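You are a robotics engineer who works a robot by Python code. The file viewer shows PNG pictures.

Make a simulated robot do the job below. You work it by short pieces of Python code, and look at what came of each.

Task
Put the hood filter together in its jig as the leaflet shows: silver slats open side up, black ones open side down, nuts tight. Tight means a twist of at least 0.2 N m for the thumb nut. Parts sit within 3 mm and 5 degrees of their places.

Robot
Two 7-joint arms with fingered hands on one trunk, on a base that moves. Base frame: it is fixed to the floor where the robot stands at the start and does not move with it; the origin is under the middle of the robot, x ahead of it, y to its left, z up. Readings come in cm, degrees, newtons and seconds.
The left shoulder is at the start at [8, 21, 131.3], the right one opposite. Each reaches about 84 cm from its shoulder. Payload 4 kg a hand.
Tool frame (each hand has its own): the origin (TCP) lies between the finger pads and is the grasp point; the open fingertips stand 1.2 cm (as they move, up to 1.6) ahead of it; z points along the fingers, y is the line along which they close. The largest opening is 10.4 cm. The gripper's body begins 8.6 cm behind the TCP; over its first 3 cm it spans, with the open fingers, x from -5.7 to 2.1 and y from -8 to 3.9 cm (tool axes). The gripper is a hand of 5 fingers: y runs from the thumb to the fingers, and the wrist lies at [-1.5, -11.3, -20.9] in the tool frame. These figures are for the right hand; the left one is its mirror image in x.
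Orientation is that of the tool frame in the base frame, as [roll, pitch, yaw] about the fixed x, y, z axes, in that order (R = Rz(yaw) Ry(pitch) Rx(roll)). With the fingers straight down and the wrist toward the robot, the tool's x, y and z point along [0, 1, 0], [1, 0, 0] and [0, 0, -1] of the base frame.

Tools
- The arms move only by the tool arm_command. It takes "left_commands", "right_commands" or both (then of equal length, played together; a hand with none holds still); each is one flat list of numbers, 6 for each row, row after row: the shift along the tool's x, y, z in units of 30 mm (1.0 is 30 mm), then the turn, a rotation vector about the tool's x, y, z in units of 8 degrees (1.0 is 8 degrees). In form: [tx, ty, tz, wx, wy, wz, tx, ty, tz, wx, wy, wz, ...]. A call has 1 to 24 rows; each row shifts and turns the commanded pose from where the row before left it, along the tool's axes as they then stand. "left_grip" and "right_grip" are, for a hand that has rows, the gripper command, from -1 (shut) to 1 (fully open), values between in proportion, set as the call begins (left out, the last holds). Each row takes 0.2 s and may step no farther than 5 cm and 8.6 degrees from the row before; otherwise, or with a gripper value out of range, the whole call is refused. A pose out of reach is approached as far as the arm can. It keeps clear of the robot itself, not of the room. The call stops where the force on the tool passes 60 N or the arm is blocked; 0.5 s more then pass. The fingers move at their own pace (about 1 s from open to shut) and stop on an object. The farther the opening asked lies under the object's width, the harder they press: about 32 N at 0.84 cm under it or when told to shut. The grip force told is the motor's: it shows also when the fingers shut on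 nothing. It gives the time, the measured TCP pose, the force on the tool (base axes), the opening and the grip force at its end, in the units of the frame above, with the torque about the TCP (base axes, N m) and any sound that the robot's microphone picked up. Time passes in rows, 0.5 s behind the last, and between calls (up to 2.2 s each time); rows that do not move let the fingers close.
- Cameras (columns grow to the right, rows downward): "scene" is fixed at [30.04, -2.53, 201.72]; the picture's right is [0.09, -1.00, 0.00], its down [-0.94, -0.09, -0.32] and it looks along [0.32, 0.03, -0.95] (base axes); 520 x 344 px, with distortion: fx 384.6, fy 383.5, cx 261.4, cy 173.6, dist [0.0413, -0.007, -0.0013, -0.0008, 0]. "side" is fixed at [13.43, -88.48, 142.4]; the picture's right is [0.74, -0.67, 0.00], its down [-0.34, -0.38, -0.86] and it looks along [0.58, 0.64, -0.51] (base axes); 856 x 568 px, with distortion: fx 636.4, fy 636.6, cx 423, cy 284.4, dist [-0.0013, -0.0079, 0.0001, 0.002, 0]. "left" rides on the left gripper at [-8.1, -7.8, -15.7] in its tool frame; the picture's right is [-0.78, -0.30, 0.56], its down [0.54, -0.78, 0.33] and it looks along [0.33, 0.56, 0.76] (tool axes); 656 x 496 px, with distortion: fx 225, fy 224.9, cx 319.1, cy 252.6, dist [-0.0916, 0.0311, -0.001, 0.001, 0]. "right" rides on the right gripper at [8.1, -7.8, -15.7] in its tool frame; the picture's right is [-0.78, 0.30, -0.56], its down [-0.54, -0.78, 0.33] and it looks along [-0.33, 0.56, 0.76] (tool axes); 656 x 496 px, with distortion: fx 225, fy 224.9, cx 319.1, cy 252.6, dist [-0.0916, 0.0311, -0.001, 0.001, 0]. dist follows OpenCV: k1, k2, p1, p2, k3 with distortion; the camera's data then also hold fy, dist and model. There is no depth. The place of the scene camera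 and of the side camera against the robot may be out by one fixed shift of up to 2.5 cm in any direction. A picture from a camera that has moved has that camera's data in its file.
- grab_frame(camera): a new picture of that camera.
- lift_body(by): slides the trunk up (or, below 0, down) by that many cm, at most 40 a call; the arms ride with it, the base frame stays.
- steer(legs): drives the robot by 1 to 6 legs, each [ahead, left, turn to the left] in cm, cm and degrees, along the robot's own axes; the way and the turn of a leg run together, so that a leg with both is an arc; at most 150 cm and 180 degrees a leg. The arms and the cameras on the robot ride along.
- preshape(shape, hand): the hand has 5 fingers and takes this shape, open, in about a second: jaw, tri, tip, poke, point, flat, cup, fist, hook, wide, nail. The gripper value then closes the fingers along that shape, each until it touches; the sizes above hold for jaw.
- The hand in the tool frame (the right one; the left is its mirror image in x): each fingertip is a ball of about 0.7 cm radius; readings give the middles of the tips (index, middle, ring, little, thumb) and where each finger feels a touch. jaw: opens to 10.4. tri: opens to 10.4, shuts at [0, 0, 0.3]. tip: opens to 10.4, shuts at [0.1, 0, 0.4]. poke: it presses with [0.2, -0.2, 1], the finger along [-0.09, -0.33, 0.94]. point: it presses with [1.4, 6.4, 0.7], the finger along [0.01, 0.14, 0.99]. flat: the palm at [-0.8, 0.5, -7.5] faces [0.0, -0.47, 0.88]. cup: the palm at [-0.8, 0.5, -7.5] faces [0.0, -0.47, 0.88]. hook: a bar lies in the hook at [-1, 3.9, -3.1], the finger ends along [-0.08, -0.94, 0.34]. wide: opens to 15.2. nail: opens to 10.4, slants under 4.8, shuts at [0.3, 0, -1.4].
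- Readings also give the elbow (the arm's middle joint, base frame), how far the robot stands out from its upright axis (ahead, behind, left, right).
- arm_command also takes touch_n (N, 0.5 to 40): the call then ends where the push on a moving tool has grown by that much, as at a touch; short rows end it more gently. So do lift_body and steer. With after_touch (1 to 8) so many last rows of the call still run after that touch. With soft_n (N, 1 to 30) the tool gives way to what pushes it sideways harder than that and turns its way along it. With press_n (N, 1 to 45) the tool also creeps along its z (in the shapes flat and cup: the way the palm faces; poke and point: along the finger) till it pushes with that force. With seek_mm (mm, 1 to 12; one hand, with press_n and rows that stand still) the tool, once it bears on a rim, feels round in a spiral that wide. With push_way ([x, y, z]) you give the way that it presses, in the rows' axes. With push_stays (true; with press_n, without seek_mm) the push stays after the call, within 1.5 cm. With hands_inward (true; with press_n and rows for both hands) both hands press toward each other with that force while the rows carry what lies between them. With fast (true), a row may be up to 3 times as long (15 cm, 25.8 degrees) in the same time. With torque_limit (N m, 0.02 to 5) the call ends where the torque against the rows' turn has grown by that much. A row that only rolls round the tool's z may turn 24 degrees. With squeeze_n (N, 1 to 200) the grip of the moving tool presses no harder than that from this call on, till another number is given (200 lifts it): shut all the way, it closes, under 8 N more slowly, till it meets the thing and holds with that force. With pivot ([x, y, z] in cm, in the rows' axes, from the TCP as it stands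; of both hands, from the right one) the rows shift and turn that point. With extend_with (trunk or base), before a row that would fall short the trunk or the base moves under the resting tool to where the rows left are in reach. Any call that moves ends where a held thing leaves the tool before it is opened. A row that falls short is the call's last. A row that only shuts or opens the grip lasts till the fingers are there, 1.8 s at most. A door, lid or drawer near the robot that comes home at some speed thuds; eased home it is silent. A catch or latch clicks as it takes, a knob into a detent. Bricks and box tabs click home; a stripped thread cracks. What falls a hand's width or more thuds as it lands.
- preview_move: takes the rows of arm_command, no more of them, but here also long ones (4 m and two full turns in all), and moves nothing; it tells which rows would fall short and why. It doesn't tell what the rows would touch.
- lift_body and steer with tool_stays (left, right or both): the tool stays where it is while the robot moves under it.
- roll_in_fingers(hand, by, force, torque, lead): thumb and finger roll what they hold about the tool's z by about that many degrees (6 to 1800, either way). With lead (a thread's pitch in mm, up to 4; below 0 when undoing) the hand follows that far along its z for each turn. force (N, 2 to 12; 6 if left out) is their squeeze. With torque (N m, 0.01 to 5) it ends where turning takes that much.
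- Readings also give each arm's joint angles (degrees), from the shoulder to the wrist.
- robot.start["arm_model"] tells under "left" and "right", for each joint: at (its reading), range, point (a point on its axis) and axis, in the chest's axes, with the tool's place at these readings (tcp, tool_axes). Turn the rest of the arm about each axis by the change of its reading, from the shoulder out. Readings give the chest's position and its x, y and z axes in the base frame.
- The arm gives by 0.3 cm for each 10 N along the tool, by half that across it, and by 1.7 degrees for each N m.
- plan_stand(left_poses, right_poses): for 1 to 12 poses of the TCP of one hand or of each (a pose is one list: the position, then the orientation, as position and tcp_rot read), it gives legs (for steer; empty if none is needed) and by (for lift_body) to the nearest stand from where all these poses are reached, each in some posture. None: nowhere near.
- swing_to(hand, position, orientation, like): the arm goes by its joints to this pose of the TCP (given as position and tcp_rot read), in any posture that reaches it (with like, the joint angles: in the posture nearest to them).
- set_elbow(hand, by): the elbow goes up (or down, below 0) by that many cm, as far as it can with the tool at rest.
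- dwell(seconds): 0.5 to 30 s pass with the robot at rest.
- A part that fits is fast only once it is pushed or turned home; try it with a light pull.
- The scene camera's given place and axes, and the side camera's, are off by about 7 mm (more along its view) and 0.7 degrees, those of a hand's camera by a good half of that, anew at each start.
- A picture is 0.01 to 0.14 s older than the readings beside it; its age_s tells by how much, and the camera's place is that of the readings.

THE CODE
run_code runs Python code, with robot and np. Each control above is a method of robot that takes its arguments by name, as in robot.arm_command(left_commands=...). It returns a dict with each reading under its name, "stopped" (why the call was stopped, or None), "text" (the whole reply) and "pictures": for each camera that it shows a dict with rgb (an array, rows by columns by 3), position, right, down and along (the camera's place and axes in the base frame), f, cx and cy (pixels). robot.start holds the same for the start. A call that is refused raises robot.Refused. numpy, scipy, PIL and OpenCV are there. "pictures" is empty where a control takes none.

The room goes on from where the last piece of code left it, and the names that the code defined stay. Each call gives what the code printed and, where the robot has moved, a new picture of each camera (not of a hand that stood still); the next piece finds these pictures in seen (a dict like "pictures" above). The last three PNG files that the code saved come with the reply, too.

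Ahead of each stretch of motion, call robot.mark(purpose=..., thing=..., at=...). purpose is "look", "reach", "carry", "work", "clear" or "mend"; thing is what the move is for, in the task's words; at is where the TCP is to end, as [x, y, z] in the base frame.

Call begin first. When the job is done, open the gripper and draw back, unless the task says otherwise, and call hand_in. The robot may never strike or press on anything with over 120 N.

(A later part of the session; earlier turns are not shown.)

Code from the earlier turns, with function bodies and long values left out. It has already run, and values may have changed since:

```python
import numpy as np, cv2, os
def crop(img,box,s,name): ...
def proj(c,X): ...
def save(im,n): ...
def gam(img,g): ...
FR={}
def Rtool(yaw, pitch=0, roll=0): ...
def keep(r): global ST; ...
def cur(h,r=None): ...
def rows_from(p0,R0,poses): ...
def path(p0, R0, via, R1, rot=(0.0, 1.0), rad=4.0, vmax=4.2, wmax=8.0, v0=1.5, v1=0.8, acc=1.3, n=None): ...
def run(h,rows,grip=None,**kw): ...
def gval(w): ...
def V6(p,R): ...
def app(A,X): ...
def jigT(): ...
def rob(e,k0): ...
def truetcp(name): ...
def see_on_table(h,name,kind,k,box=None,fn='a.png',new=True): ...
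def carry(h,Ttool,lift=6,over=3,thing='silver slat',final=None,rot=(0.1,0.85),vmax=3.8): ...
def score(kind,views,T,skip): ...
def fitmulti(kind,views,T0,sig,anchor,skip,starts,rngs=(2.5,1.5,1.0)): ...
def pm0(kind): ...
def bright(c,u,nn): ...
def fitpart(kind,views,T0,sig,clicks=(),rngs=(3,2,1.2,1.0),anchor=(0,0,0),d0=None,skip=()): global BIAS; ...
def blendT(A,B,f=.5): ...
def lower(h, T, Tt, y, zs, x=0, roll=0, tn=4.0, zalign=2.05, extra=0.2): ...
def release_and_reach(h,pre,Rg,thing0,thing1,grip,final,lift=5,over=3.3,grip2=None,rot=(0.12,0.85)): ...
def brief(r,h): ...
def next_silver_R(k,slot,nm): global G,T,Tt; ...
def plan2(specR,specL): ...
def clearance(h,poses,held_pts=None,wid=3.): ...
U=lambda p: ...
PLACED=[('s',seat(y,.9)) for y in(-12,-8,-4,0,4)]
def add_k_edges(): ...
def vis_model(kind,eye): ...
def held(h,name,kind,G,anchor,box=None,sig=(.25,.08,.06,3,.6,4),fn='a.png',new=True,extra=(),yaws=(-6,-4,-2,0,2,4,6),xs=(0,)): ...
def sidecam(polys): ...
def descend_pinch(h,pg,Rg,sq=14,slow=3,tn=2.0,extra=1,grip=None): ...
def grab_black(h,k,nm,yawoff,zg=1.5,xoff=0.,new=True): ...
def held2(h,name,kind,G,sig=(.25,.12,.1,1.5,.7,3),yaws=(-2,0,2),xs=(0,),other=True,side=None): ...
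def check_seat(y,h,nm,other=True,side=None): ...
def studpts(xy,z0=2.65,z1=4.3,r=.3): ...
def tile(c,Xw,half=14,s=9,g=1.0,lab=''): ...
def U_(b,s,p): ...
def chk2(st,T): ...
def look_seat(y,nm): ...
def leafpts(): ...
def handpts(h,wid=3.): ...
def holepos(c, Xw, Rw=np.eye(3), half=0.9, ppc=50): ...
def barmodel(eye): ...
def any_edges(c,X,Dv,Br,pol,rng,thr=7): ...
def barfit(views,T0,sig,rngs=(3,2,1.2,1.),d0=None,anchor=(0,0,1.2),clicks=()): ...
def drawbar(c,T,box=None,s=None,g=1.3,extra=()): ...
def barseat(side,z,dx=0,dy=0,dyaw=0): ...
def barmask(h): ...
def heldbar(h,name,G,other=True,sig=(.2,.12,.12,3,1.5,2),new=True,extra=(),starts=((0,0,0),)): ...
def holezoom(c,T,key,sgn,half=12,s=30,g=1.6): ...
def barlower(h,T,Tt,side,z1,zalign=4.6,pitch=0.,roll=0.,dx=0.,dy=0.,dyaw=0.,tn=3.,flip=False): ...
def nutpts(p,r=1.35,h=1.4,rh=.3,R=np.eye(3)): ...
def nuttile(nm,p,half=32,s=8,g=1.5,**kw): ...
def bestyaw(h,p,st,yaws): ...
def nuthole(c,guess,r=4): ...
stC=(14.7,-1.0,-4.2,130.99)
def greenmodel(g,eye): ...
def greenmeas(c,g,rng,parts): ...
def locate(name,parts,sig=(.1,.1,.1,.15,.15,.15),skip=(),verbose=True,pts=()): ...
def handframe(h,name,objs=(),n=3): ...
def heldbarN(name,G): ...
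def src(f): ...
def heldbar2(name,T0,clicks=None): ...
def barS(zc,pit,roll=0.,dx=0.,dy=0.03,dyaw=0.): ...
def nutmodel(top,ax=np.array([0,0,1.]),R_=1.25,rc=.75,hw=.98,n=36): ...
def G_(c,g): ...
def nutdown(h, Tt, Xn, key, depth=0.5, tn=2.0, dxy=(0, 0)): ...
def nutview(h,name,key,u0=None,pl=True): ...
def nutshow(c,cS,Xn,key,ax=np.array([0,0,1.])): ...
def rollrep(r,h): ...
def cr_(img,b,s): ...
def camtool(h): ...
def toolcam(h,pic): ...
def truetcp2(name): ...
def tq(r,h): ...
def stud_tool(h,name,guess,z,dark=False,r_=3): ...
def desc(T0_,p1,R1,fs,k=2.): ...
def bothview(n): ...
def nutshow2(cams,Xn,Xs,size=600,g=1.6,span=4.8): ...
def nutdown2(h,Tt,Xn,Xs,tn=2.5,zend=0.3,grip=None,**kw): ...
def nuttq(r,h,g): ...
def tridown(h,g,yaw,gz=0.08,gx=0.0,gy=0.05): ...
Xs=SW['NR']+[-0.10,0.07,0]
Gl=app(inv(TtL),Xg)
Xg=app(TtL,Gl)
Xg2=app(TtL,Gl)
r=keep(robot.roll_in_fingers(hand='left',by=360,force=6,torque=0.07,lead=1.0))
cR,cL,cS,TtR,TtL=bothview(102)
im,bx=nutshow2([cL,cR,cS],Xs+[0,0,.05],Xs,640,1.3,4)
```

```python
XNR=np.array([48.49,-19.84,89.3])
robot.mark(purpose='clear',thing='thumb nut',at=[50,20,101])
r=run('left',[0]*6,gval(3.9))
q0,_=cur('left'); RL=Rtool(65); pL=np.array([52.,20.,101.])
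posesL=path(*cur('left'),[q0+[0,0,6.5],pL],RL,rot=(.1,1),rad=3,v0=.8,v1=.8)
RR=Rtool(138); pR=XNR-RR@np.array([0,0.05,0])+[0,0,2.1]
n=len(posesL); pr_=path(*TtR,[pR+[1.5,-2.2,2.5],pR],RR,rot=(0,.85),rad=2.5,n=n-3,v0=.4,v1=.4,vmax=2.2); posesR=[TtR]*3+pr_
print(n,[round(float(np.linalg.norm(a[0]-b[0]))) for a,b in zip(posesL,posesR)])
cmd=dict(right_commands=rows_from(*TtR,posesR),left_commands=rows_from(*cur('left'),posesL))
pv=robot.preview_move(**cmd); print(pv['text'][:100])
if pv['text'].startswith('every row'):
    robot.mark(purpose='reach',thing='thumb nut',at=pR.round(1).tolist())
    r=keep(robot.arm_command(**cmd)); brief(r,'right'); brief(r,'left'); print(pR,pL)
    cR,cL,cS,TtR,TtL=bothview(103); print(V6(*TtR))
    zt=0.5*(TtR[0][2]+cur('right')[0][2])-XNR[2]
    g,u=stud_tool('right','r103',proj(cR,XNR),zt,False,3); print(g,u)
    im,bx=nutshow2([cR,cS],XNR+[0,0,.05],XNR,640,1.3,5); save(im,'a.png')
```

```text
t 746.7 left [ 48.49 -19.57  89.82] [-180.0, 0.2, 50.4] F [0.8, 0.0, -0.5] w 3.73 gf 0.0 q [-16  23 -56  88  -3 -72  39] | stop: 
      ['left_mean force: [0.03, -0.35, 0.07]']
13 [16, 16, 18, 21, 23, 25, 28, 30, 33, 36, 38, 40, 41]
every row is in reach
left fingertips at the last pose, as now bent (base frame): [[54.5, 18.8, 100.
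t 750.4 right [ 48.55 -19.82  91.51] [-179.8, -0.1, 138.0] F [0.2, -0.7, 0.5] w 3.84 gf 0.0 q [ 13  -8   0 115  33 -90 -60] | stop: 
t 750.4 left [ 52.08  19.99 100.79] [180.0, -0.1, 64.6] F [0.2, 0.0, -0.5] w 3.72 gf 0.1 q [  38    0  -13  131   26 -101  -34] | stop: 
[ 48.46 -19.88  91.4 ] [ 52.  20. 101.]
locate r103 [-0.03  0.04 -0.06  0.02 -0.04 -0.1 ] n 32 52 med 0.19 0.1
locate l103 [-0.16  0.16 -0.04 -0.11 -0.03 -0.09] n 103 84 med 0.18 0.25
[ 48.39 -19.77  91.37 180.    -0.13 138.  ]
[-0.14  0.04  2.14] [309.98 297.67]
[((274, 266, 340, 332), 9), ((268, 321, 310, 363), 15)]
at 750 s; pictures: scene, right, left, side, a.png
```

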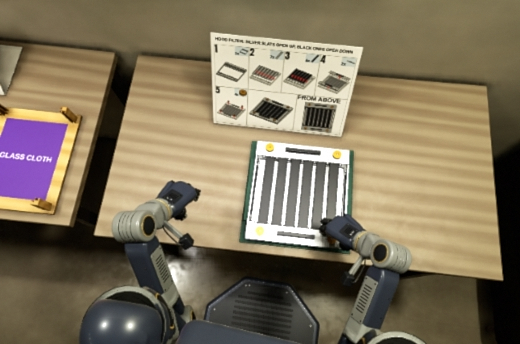

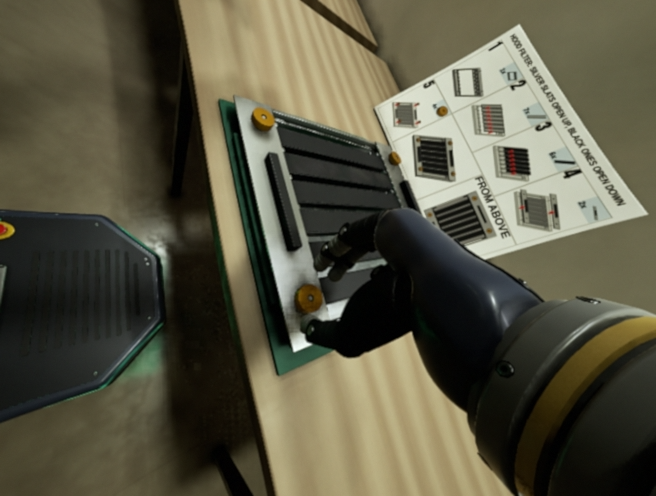

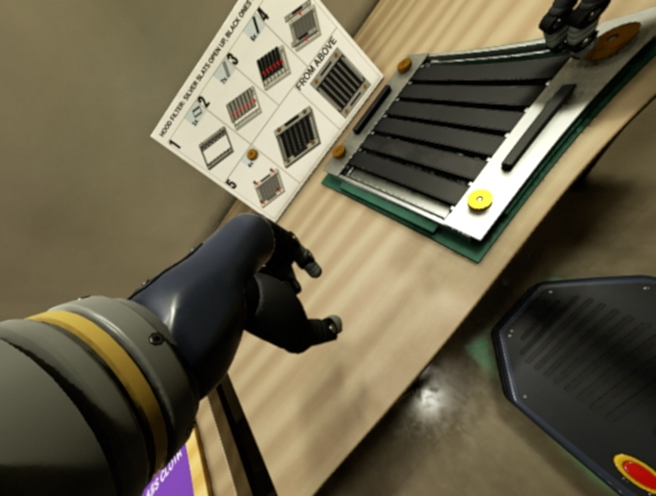

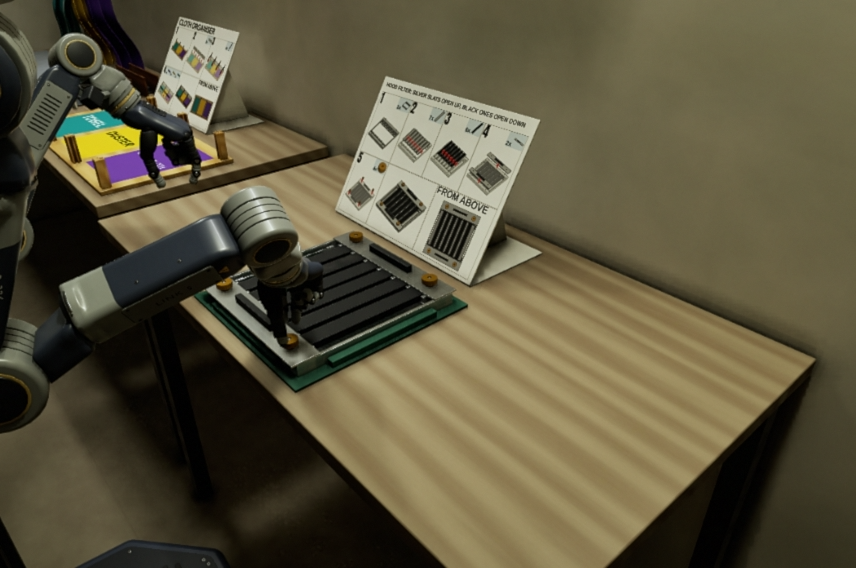

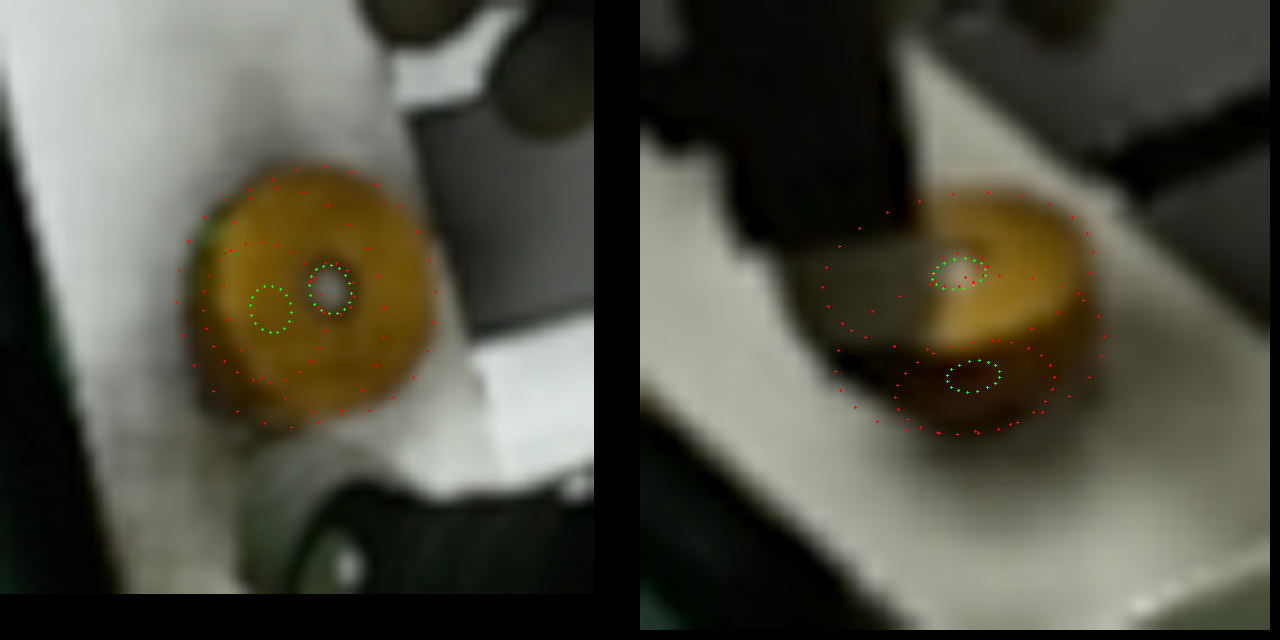

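```python
r=tridown('right',g,138,gz=0.02,gx=-0.04)
handframe('right','r104',[],6); zt=cur('right')[0][2]-89.3
g,u=stud_tool('right','r104',(321.6,292.8),0.02,False,3); print(g,u,zt)
if abs(g[0]+.03)<0.17 and abs(g[1]-.05)<0.25 and zt<0.2:
    robot.mark(purpose='work',thing='thumb nut',at=[48.5,-19.85,89.3])
    r=run('right',[0]*6,-1,squeeze_n=26); tq(r,'right'); print(r['right_fingertips'][1])
    if r['right_gripper_force']>12:
        r=run('right',[0,0,0,0,0,0.5]*14,torque_limit=0.27,pivot=[0.0,0.03,0]); tq(r,'right'); print(r['right_fingertips'][1])
    handframe('right','r105',[],6); g,u=stud_tool('right','r105',(321.6,292.5),0.0,False,3); print(g,u); nuttq(r,'right',g)
    crop(gam(FR['r105']['pic']['rgb'],1.6),(280,250,380,350),9,'a.png')
```

```text
t 752.5 right [ 48.5  -19.94  89.28] [179.8, 0.2, 138.0] F [0.0, -0.3, -1.0] w 3.83 gf 0.0 q [ 14  -9   1 112  34 -86 -64] | stop: 
[ 48.61 -19.9   89.39] [[0.88, 2.58, 0.38], [-0.91, 2.58, 0.4], [-2.49, -0.72, -5.58], [-3.6, -0.89, -6.18], [0.03, -2.79, 0.32]]
[0.06 0.1  0.02] [321.54 291.53] -0.01999999999999602
t 754.2 right [ 48.62 -19.94  89.21] [179.7, 0.2, 138.1] F [-0.4, 1.3, 0.4] w 1.53 gf 26.6 q [ 14  -9   1 112  34 -86 -64] | stop: 
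      ['right_mean force: [0.12, 0.59, 0.3]', 'right_touch: [[0.57, 1.19, 0.38], [-0.79, 1.09, 0.4], -, -, [-0.02, -1.17, 0.22]]']
  rot [179.7, 0.2, 138.1] tq [0.01, -0.02, 0.1] F [-0.4, 1.3, 0.4] tips [0.8, 1.53, 0.41] [-0.07, -1.75, 0.29] touch [[0.57, 1.19, 0.38], [-0.79, 1.09, 0.4], None, None, [-0.02, -1.17, 0.22]] | None
[-0.89, 1.43, 0.39]
t 758.7 right [ 48.36 -20.07  89.33] [179.7, 0.2, 82.1] F [-2.3, -5.7, 1.5] w 1.26 gf 26.0 q [ 19 -25 -22 121 -12 -60   4] | stop: 
      ['right_touch: [[0.92, 1.32, 0.32], [-0.66, 0.85, 0.29], -, -, [0.35, -1.06, 0.32]]']
  rot [179.7, 0.2, 82.1] tq [0.0, -0.1, 0.23] F [-2.3, -5.7, 1.5] tips [1.22, 1.55, 0.45] [0.2, -1.6, 0.28] touch [[0.92, 1.32, 0.32], [-0.66, 0.85, 0.29], None, None, [0.35, -1.06, 0.32]] | None
[-1.04, 1.1, 0.27]
[0.35 0.12 0.  ] [319.1  289.59]
  twist on the nut 0.232  F tool [-6.  -1.5 -1.5]
at 759 s; pictures: scene, right, side, a.png
```

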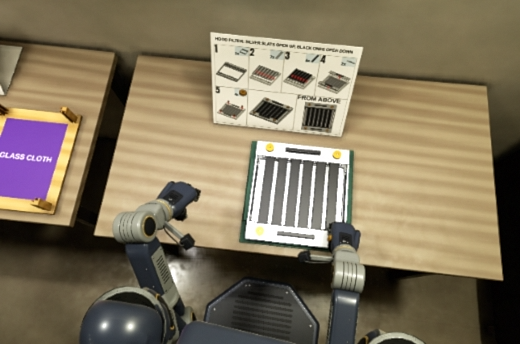

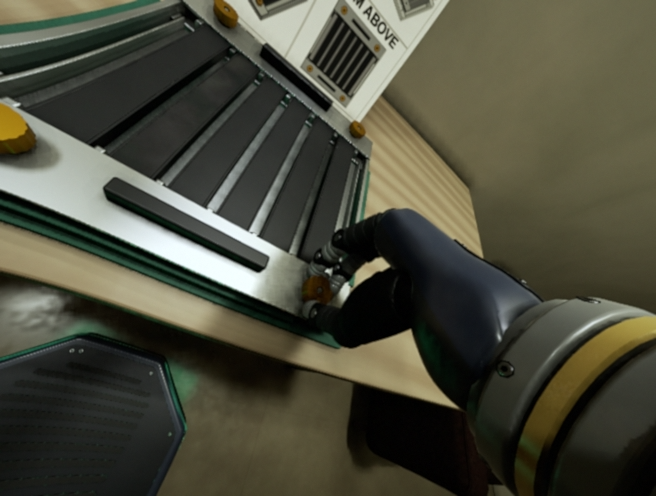

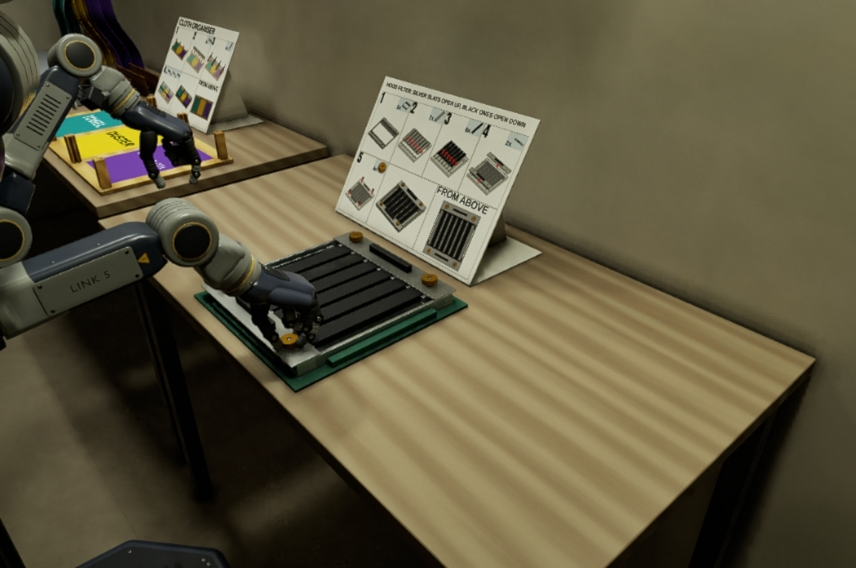

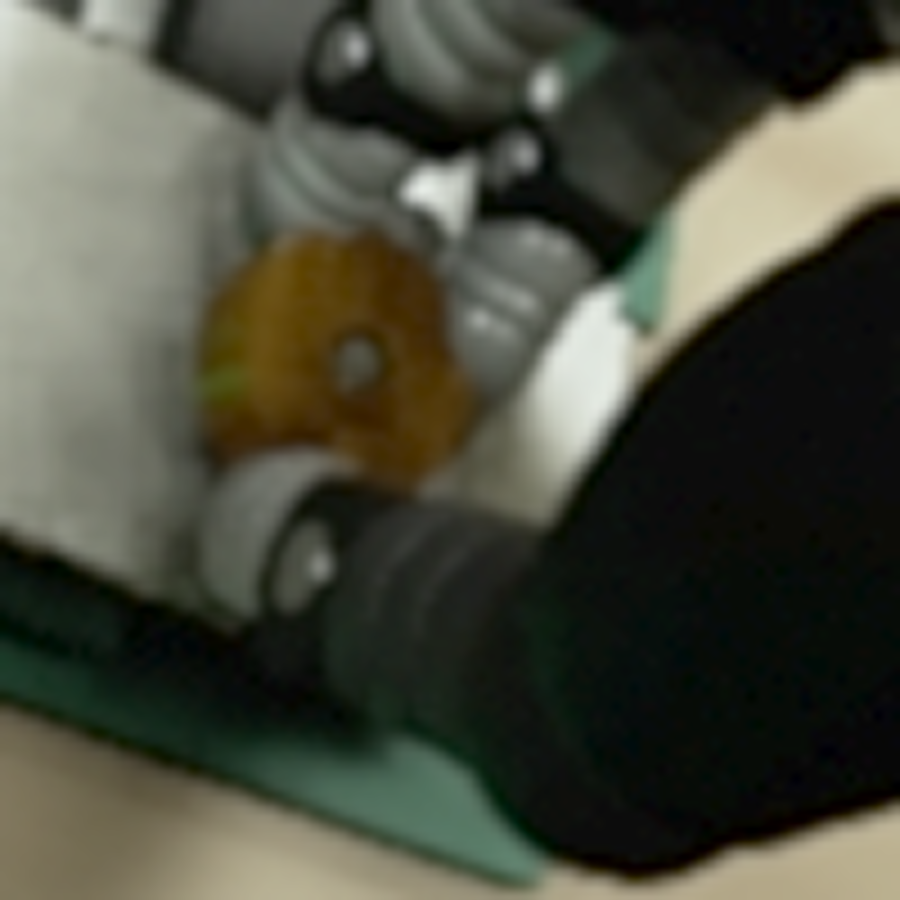

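```python
ts=[]
for i in range(4):
    r=keep(robot.dwell(seconds=0.5)); ts.append(r['right_wrist_torque'][2])
print(ts,np.mean(ts),r['right_mean force'],r['right_fingertips'],r['right_touch']); nuttq(r,'right',g)
print([l for l in r['text'].split('\n') if 'allow' in l], bestyaw('right',XNR,stC,[45,60,70,80]))
```

```text
[0.14, 0.22, 0.14, -0.07] 0.1075 [-3.1, -6.83, 1.58] [[1.11, 1.58, 0.58], [-0.97, 0.9, 0.31], [-2.41, -0.48, -6.58], [-3.69, -0.55, -7.09], [0.32, -1.64, 0.31]] [[1.05, 1.38, 0.54], [-0.6, 0.54, 0.26], None, None, [0.35, -1.19, 0.35]]
  twist on the nut -0.068  F tool [-7.2 -2.1 -1.6]
[] [(32, 45), (29, 60), (27, 70), (26, 80)]
at 761 s; pictures: scene, side
```

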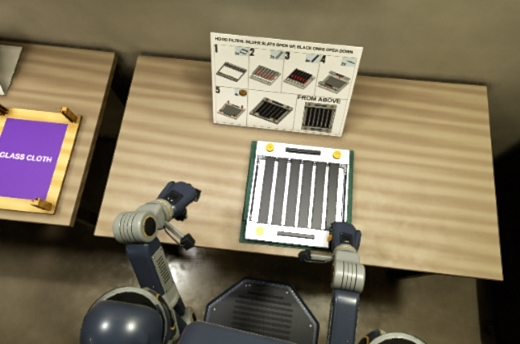

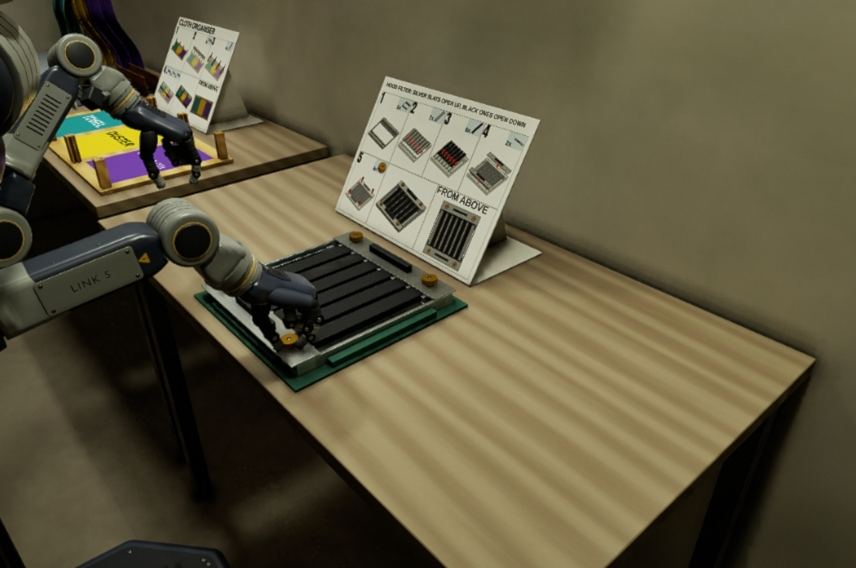

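```python
robot.mark(purpose='mend',thing='thumb nut',at=[48.5,-19.85,89.3])
r=run('right',[0]*6,gval(3.9))
handframe('right','r106',[],6); cR=locate('r106',PLACED); TtR=truetcp2('r106'); zt=0.5*(TtR[0][2]+cur('right')[0][2])-89.3
g,u=stud_tool('right','r106',(320,290.5),zt,False,3); print(g,u,V6(*TtR))
Tc=cur('right'); Xn=app(Tc,g); R1=Rtool(118); p1=Xn-R1@np.array([-0.08,0.03,0.05])
poses=[]
for f in(.12,.3,.5,.7,.88,1.):
    R=blendT(Tc,(p1,R1),f)[1]; gg=g+(np.array([-0.08,0.03,0.05])-g)*min(1,2*f); poses.append((Xn-R@gg,R))
r=run('right',rows_from(*Tc,poses),touch_n=4)
handframe('right','r107',[],6); cR=locate('r107',PLACED); TtR=truetcp2('r107'); zt=0.5*(TtR[0][2]+cur('right')[0][2])-89.3
g,u=stud_tool('right','r107',(322,293),zt,False,3); print(g,u,V6(*TtR),r['right_fingertips'])
crop(gam(FR['r107']['pic']['rgb'],1.6),(280,250,380,350),9,'a.png')
```

```text
t 763.5 right [ 48.58 -20.44  89.3 ] [179.7, 0.6, 81.2] F [-0.2, 0.4, 0.8] w 3.82 gf 0.1 q [ 19 -25 -22 120 -13 -60   5] | stop: 
      ['right_mean force: [-0.07, -0.1, 0.64]']
locate r106 [-0.01  0.09  0.08 -0.1   0.06 -0.1 ] n 52 33 med 0.18 0.07
[ 0.68 -0.   -0.05] [315.82 288.81] [ 48.41 -20.41  89.2  179.88   0.55  81.24]
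t 765.2 right [ 48.8  -19.14  89.4 ] [179.7, -0.4, 118.6] F [-0.1, 0.1, 0.1] w 3.81 gf 0.0 q [ 12 -17  -4 117  24 -73 -43] | stop: 
locate r107 [-0.09 -0.01  0.07  0.02 -0.06 -0.16] n 53 41 med 0.34 0.04
[0.48 0.06 0.05] [317.29 289.58] [ 48.58 -19.02  89.3  179.67  -0.39 118.62] [[0.93, 2.61, 0.38], [-0.92, 2.69, 0.35], [-2.42, -0.7, -5.57], [-3.56, -0.89, -6.17], [0.09, -2.81, 0.25]]
at 765 s; pictures: scene, right, side, a.png
```

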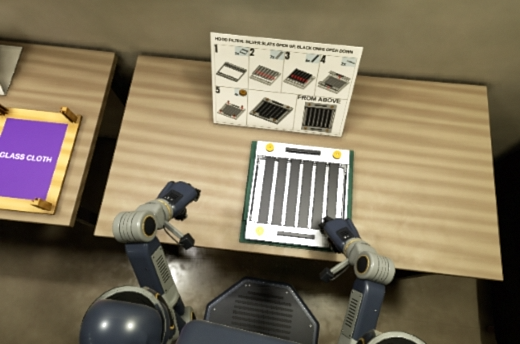

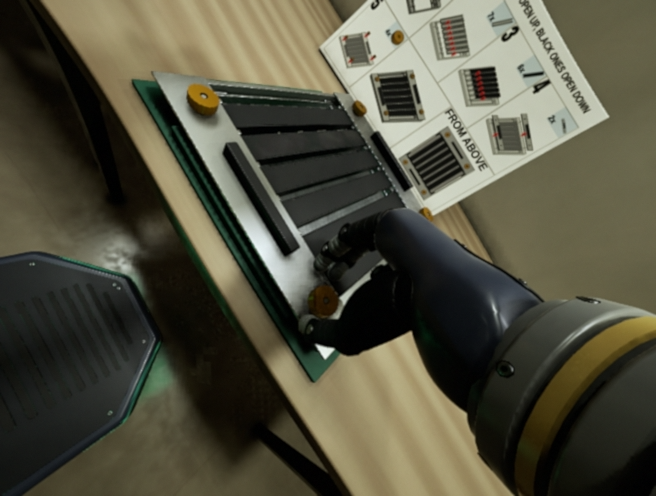

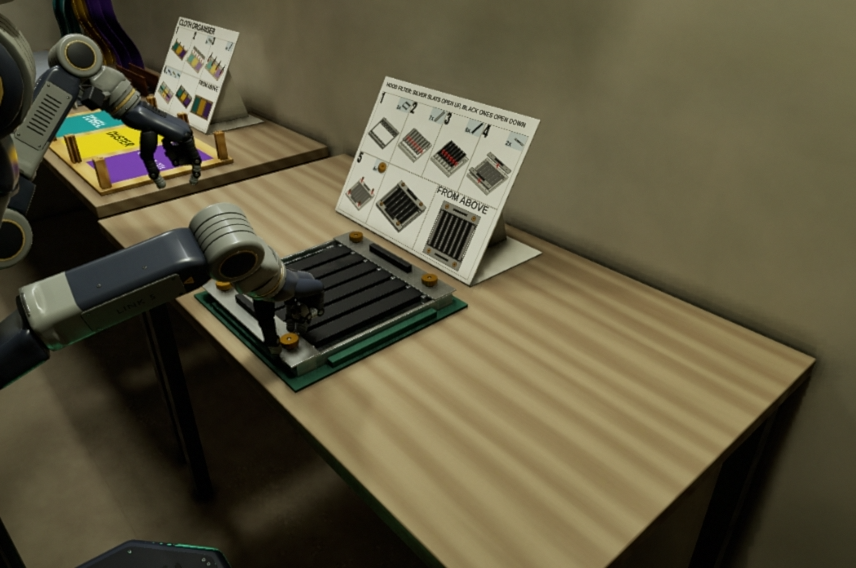

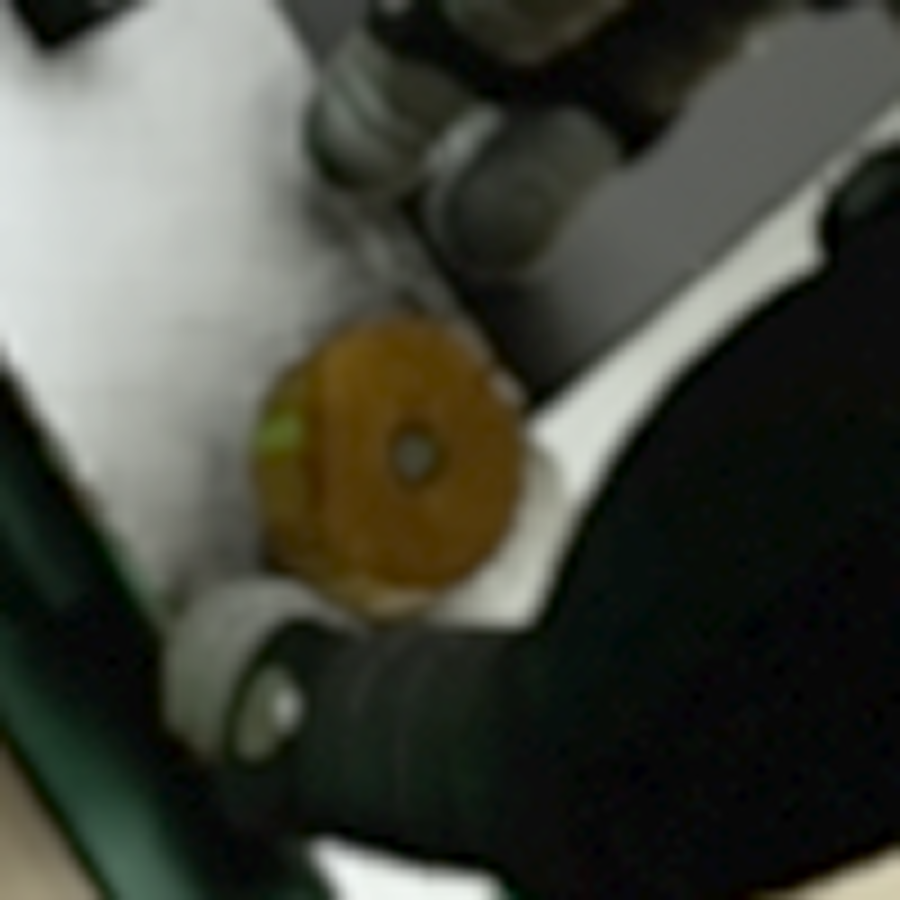

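```python
g,u=stud_tool('right','r107',(325.5,300.1),zt,False,3); print(g,u)
d=(g-np.array([0.0,0.03,0.03]))*0.85
r=run('right',list(np.r_[d*.55/3,0,0,0])+list(np.r_[d*.45/3,0,0,0]),touch_n=4)
handframe('right','r108',[],6); cR=locate('r108',PLACED); TtR=truetcp2('r108'); zt=0.5*(TtR[0][2]+cur('right')[0][2])-89.3
g,u=stud_tool('right','r108',(322,293.3),zt,False,3); print(g,u,V6(*TtR))
crop(gam(FR['r108']['pic']['rgb'],1.6),(280,250,380,350),9,'a.png')
```

```text
[-0.58 -0.4   0.05] [325.35 300.36]
t 766.2 right [ 48.53 -19.72  89.39] [179.7, -0.4, 118.3] F [-0.1, 0.2, 0.3] w 3.81 gf 0.0 q [ 12 -17  -3 117  25 -73 -44] | stop: 
locate r108 [-0.08  0.01  0.    0.02 -0.04 -0.13] n 50 47 med 0.33 0.07
[-0.03  0.03  0.08] [321.6  292.89] [ 48.43 -19.79  89.38 179.64  -0.37 118.48]
at 766 s; pictures: scene, right, side, a.png
```

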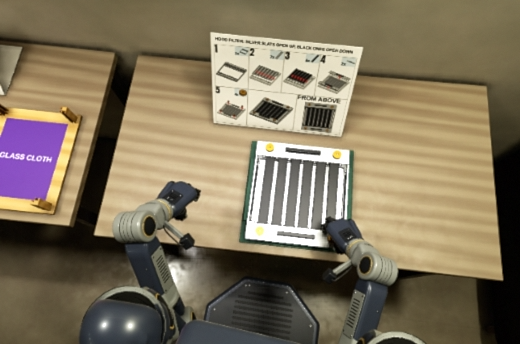

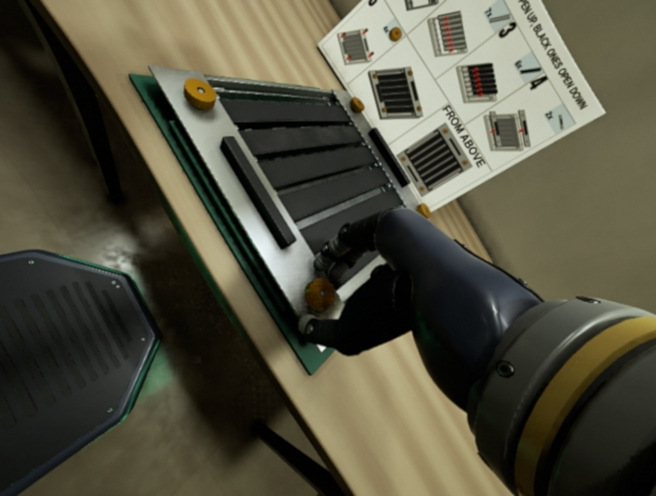

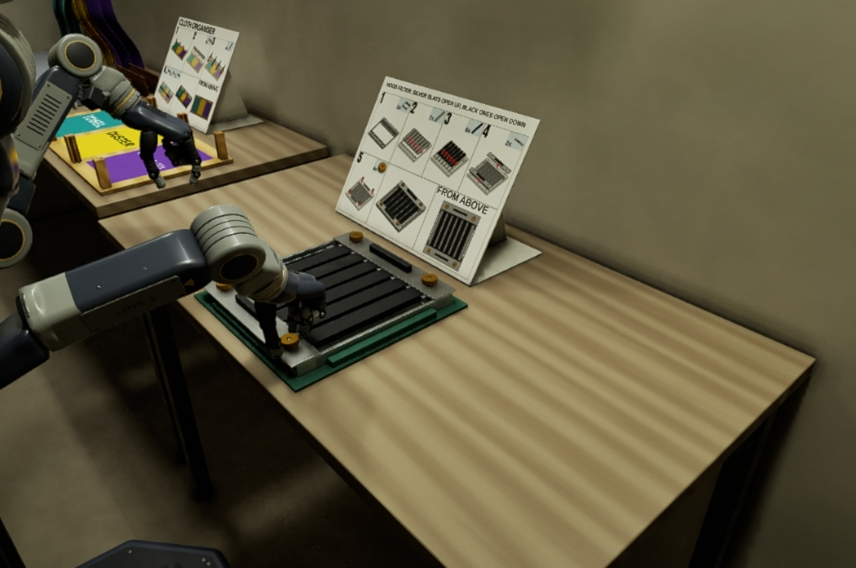

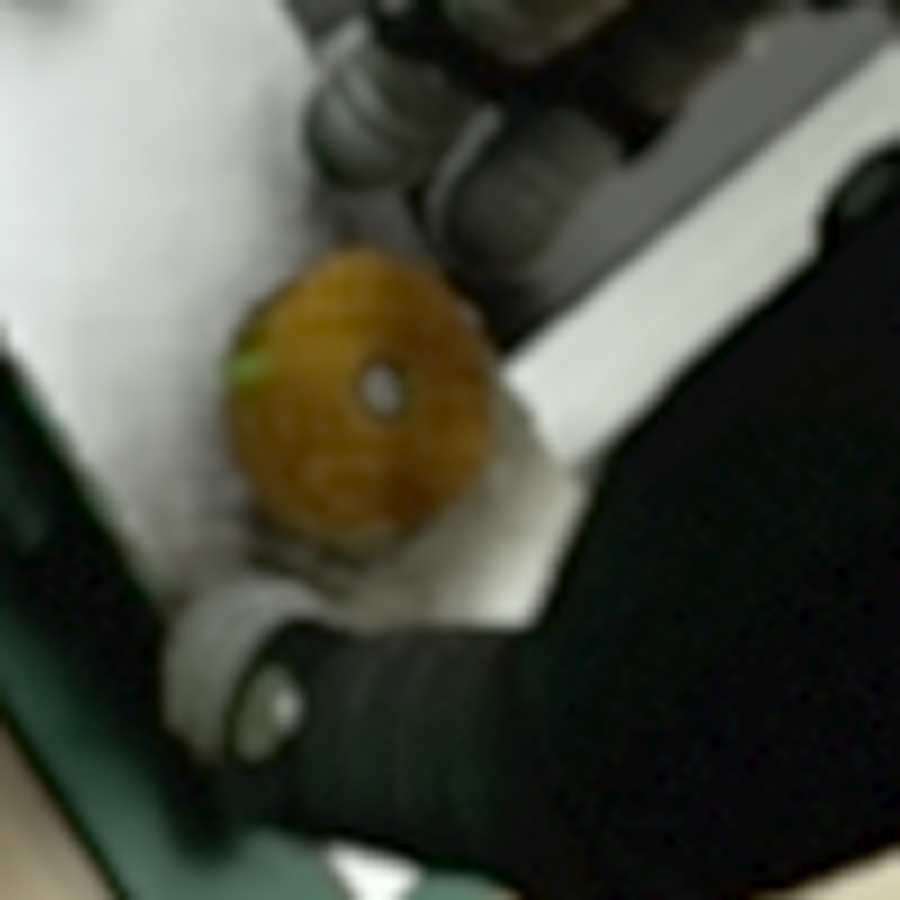

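```python
robot.mark(purpose='work',thing='thumb nut',at=[48.5,-19.8,89.3])
r=run('right',[0]*6,-1,squeeze_n=24); tq(r,'right'); print(r['right_fingertips'][1])
if r['right_gripper_force']>12:
    lim=float(np.clip(0.28-r['right_wrist_torque'][2]*0.7,0.18,0.29))
    r=run('right',[0.04/3,0,0,0,0,0.5]*8,torque_limit=lim,pivot=[0.0,0.03,0]); tq(r,'right'); print(lim,r['right_fingertips'][1])
handframe('right','r109',[],6); g,u=stud_tool('right','r109',(321.6,292.8),0.03,False,3); print(g,u); nuttq(r,'right',g)
crop(gam(FR['r109']['pic']['rgb'],1.6),(280,250,380,350),9,'a.png')
```

```text
t 767.9 right [ 48.49 -19.75  89.34] [179.7, -0.5, 118.3] F [-2.2, -1.8, 0.2] w 1.5 gf 23.5 q [ 12 -17  -2 117  25 -73 -44] | stop: 
      ['right_mean force: [-0.44, -0.1, 0.23]', 'right_touch: [[0.82, 1.11, 0.43], [-0.7, 1.21, 0.31], -, -, [0.05, -1.22, 0.36]]']
  rot [179.7, -0.5, 118.3] tq [0.02, -0.01, -0.04] F [-2.2, -1.8, 0.2] tips [1.03, 1.41, 0.39] [-0.02, -1.65, 0.3] touch [[0.82, 1.11, 0.43], [-0.7, 1.21, 0.31], None, None, [0.05, -1.22, 0.36]] | None
[-0.83, 1.67, 0.35]
t 770.8 right [ 48.73 -19.2   89.37] [179.7, -0.8, 86.7] F [6.7, 1.7, 0.0] w 1.34 gf 24.0 q [ 16 -24 -19 121  -6 -60  -1] | stop: 
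      ['right_touch: [-, [-0.94, 1.12, 0.28], -, -, -]']
  rot [179.7, -0.8, 86.7] tq [0.01, 0.02, 0.06] F [6.7, 1.7, 0.0] tips [0.82, 0.59, 0.11] [1.13, 0.32, -0.36] touch [None, [-0.94, 1.12, 0.28], None, None, None] | None
0.29 [-1.04, 1.37, 0.27]
[0.37 0.18 0.03] [318.88 288.91]
  twist on the nut 0.081  F tool [2.1 6.6 0.1]
at 771 s; pictures: scene, right, side, a.png
```

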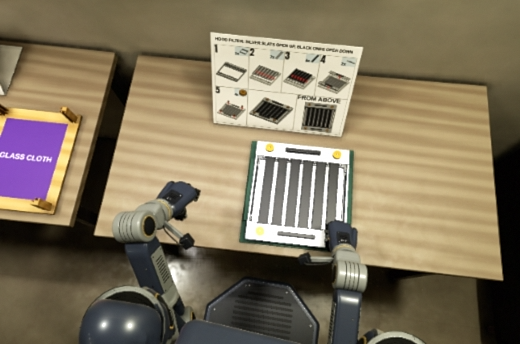

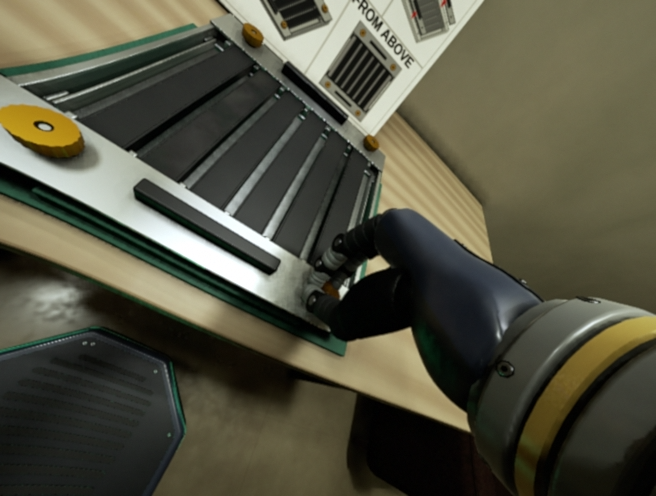

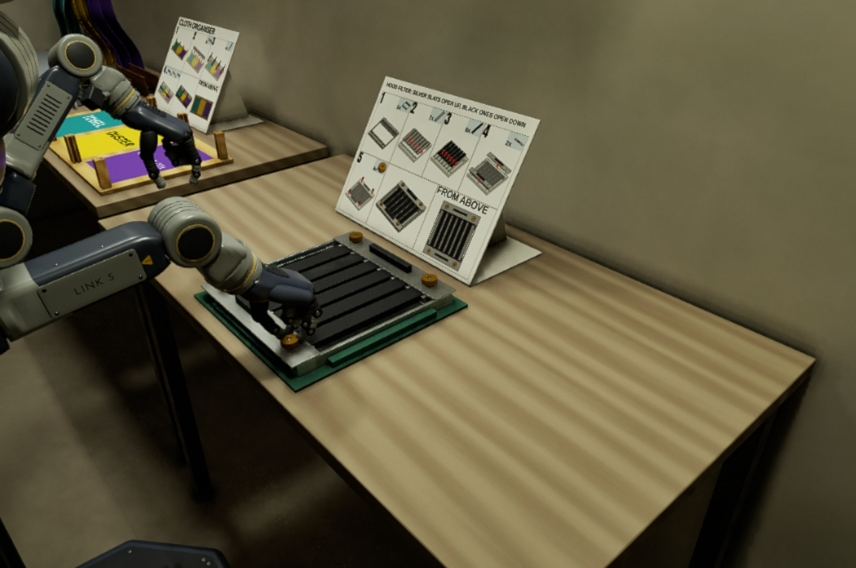

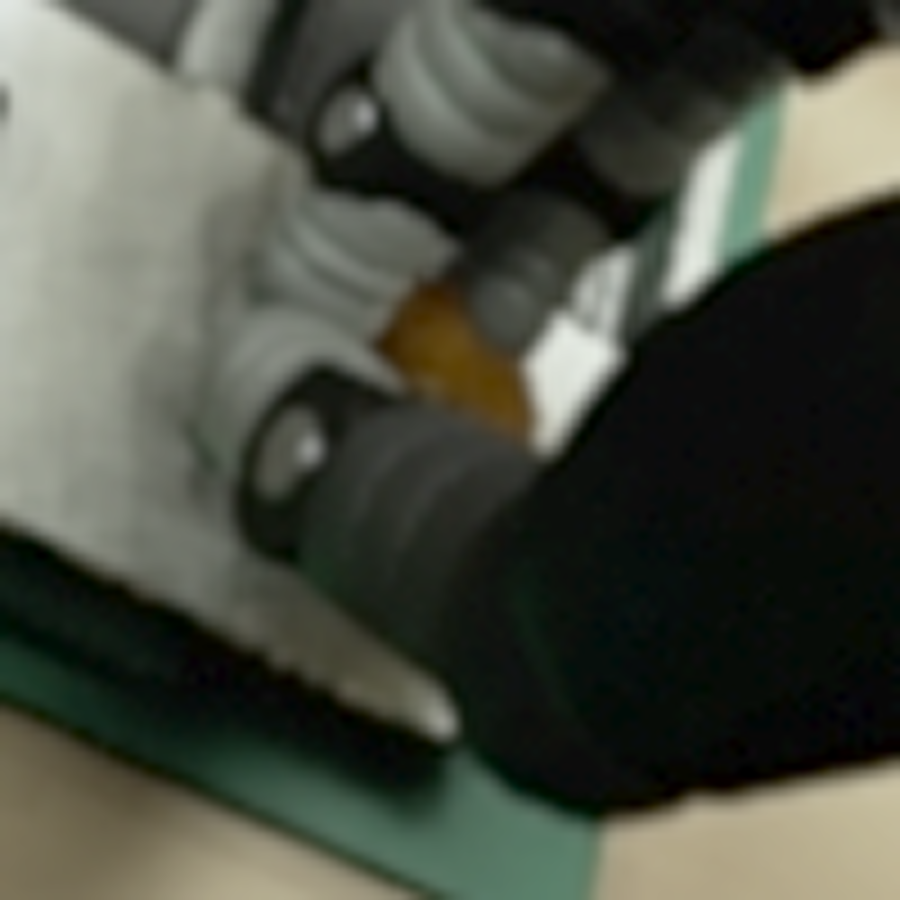

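```python
Tcmd=(np.array([48.43,-19.45,89.35]),Rtool(86.4)); R1=Rtool(130); p1=np.array([48.47,-19.85,90.85])
robot.mark(purpose='mend',thing='thumb nut',at=p1.tolist())
poses=[(Tcmd[0]+[0,0,.15],Tcmd[1])]+path(Tcmd[0]+[0,0,.15],Tcmd[1],[Tcmd[0]+[0,0,1.3],p1],R1,rot=(0.25,1),rad=.6,v0=.5,v1=.3)
r=run('right',rows_from(*Tcmd,poses),gval(3.9))
cR,cL,cS,TtR,TtL=bothview(110); print(V6(*TtR))
zt=0.5*(TtR[0][2]+cur('right')[0][2])-XNR[2]
g,u=stud_tool('right','r110',proj(cR,XNR),zt,False,3); print(g,u,proj(cR,XNR))
im,bx=nutshow2([cR,cS],XNR+[0,0,.05],XNR,640,1.3,5); save(im,'a.png')
```

```text
t 772.8 right [ 48.41 -19.92  90.95] [179.7, -0.4, 130.4] F [-1.2, -0.3, -0.1] w 4.01 gf 0.2 q [ 12 -11   1 117  31 -84 -54] | stop: 
locate r110 [-0.14  0.   -0.05  0.05 -0.13 -0.16] n 43 51 med 0.19 0.07
locate l110 [-0.18  0.26 -0.16 -0.06  0.1  -0.1 ] n 104 86 med 0.19 0.15
[ 48.38 -19.85  90.93 179.79  -0.45 130.35]
[-0.01  0.13  1.64] [312.06 295.09] [312.52 295.86]
[((276, 264, 342, 330), 9), ((268, 321, 310, 363), 15)]
at 773 s; pictures: scene, right, side, a.png
```

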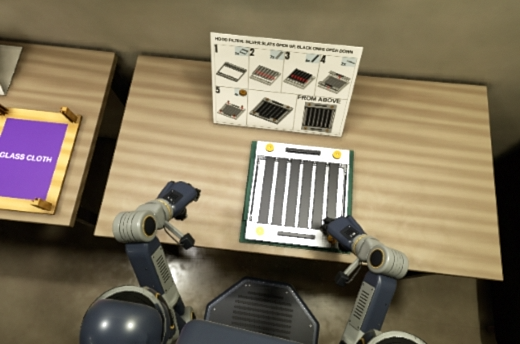

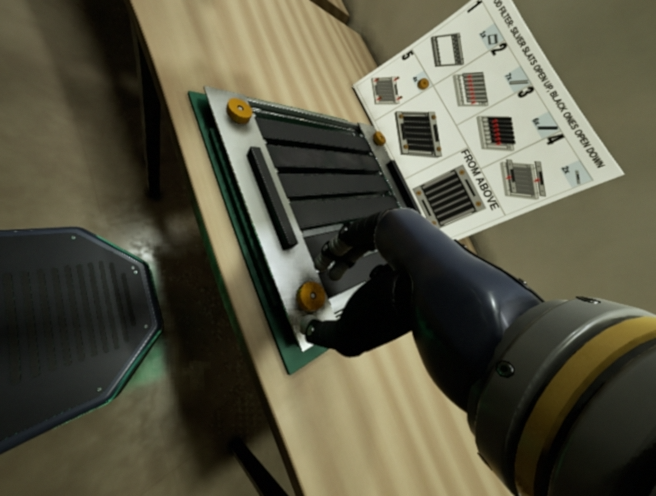

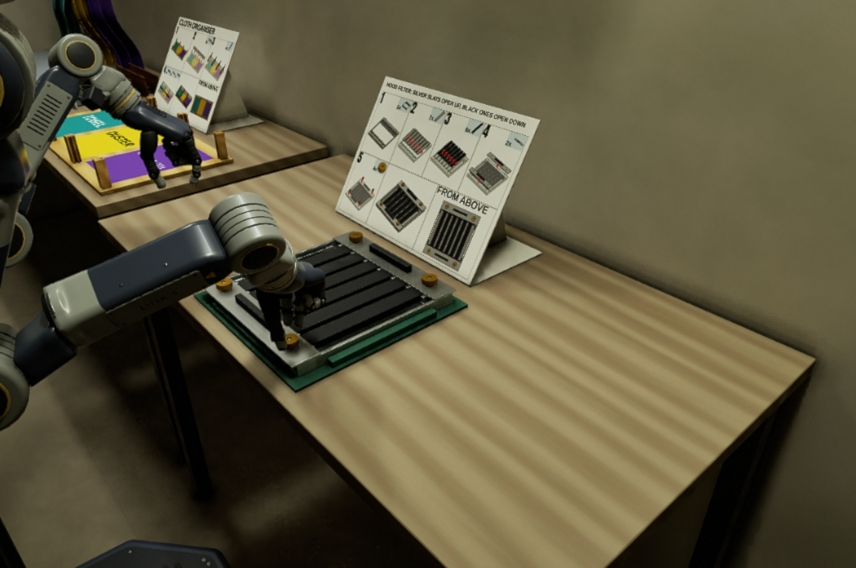

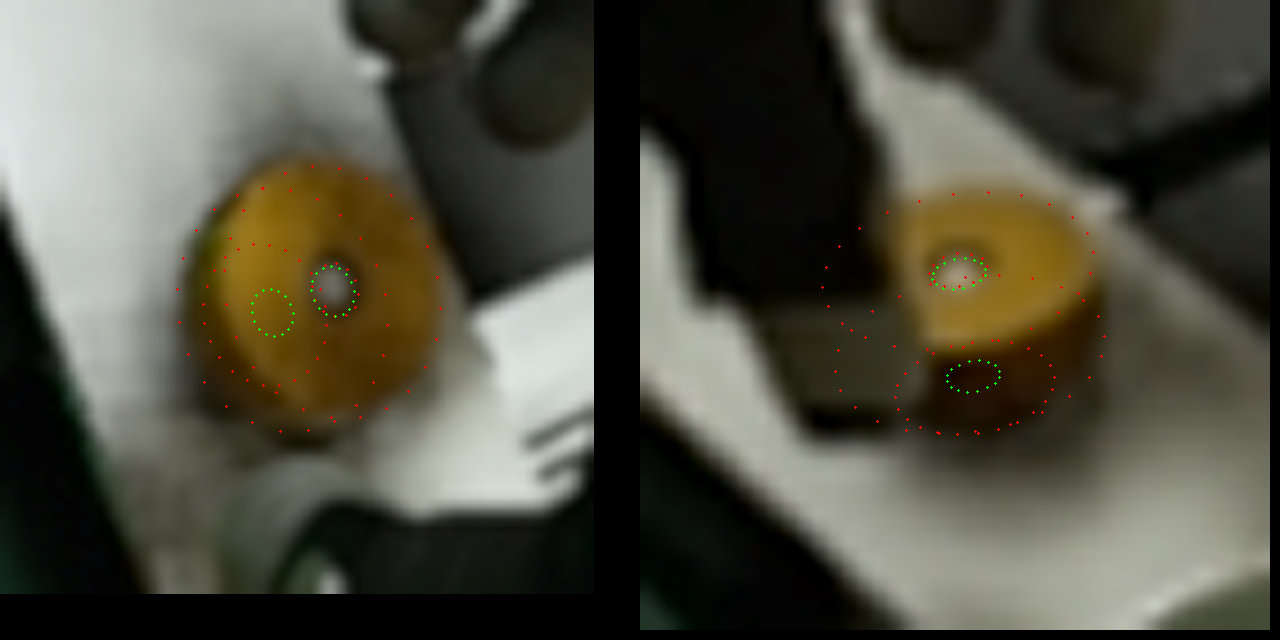

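```python
Tc=cur('right'); Xn=app(Tc,g); R1=Rtool(130,0,-1.2); A=(Xn-R1@np.array([-0.03,0.03,-0.08]),R1)
robot.mark(purpose='mend',thing='thumb nut',at=A[0].round(1).tolist())
r=run('right',rows_from(*Tc,desc(Tc,A[0],R1,(.12,.3,.5,.68,.82,.92,.97,1))),gval(3.7),touch_n=2.5); print(A[0],r['right_fingertips'])
handframe('right','r111',[],6); cR=locate('r111',PLACED); TtR=truetcp2('r111'); zt=0.5*(TtR[0][2]+cur('right')[0][2])-89.3
g,u=stud_tool('right','r111',(322.3,292.8),zt,False,3); print(g,u,V6(*TtR))
crop(gam(FR['r111']['pic']['rgb'],1.6),(280,250,380,350),9,'a.png')
```

```text
t 774.8 right [ 48.55 -19.68  89.29] [178.7, -0.1, 129.6] F [-0.4, 0.4, 1.5] w 3.71 gf 0.1 q [ 12 -13   1 114  32 -80 -57] | stop: stopped in row 8 (right hand): the force on the tool changed by as much as was asked; the commanded pose now l
      ['right_touch: [-, -, -, -, [0.04, -2.88, 1.2]]']
[ 48.47 -19.82  89.23] [[0.82, 2.6, 0.37], [-0.87, 2.5, 0.36], [-2.51, -0.69, -5.43], [-3.64, -0.85, -6.14], [0.01, -2.58, 0.26]]
locate r111 [-0.01  0.07  0.02 -0.08 -0.01 -0.14] n 35 49 med 0.13 0.07
[ 0.29 -0.29 -0.02] [318.23 294.17] [ 48.43 -19.76  89.27 178.74  -0.03 129.69]
at 775 s; pictures: scene, right, side, a.png
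```

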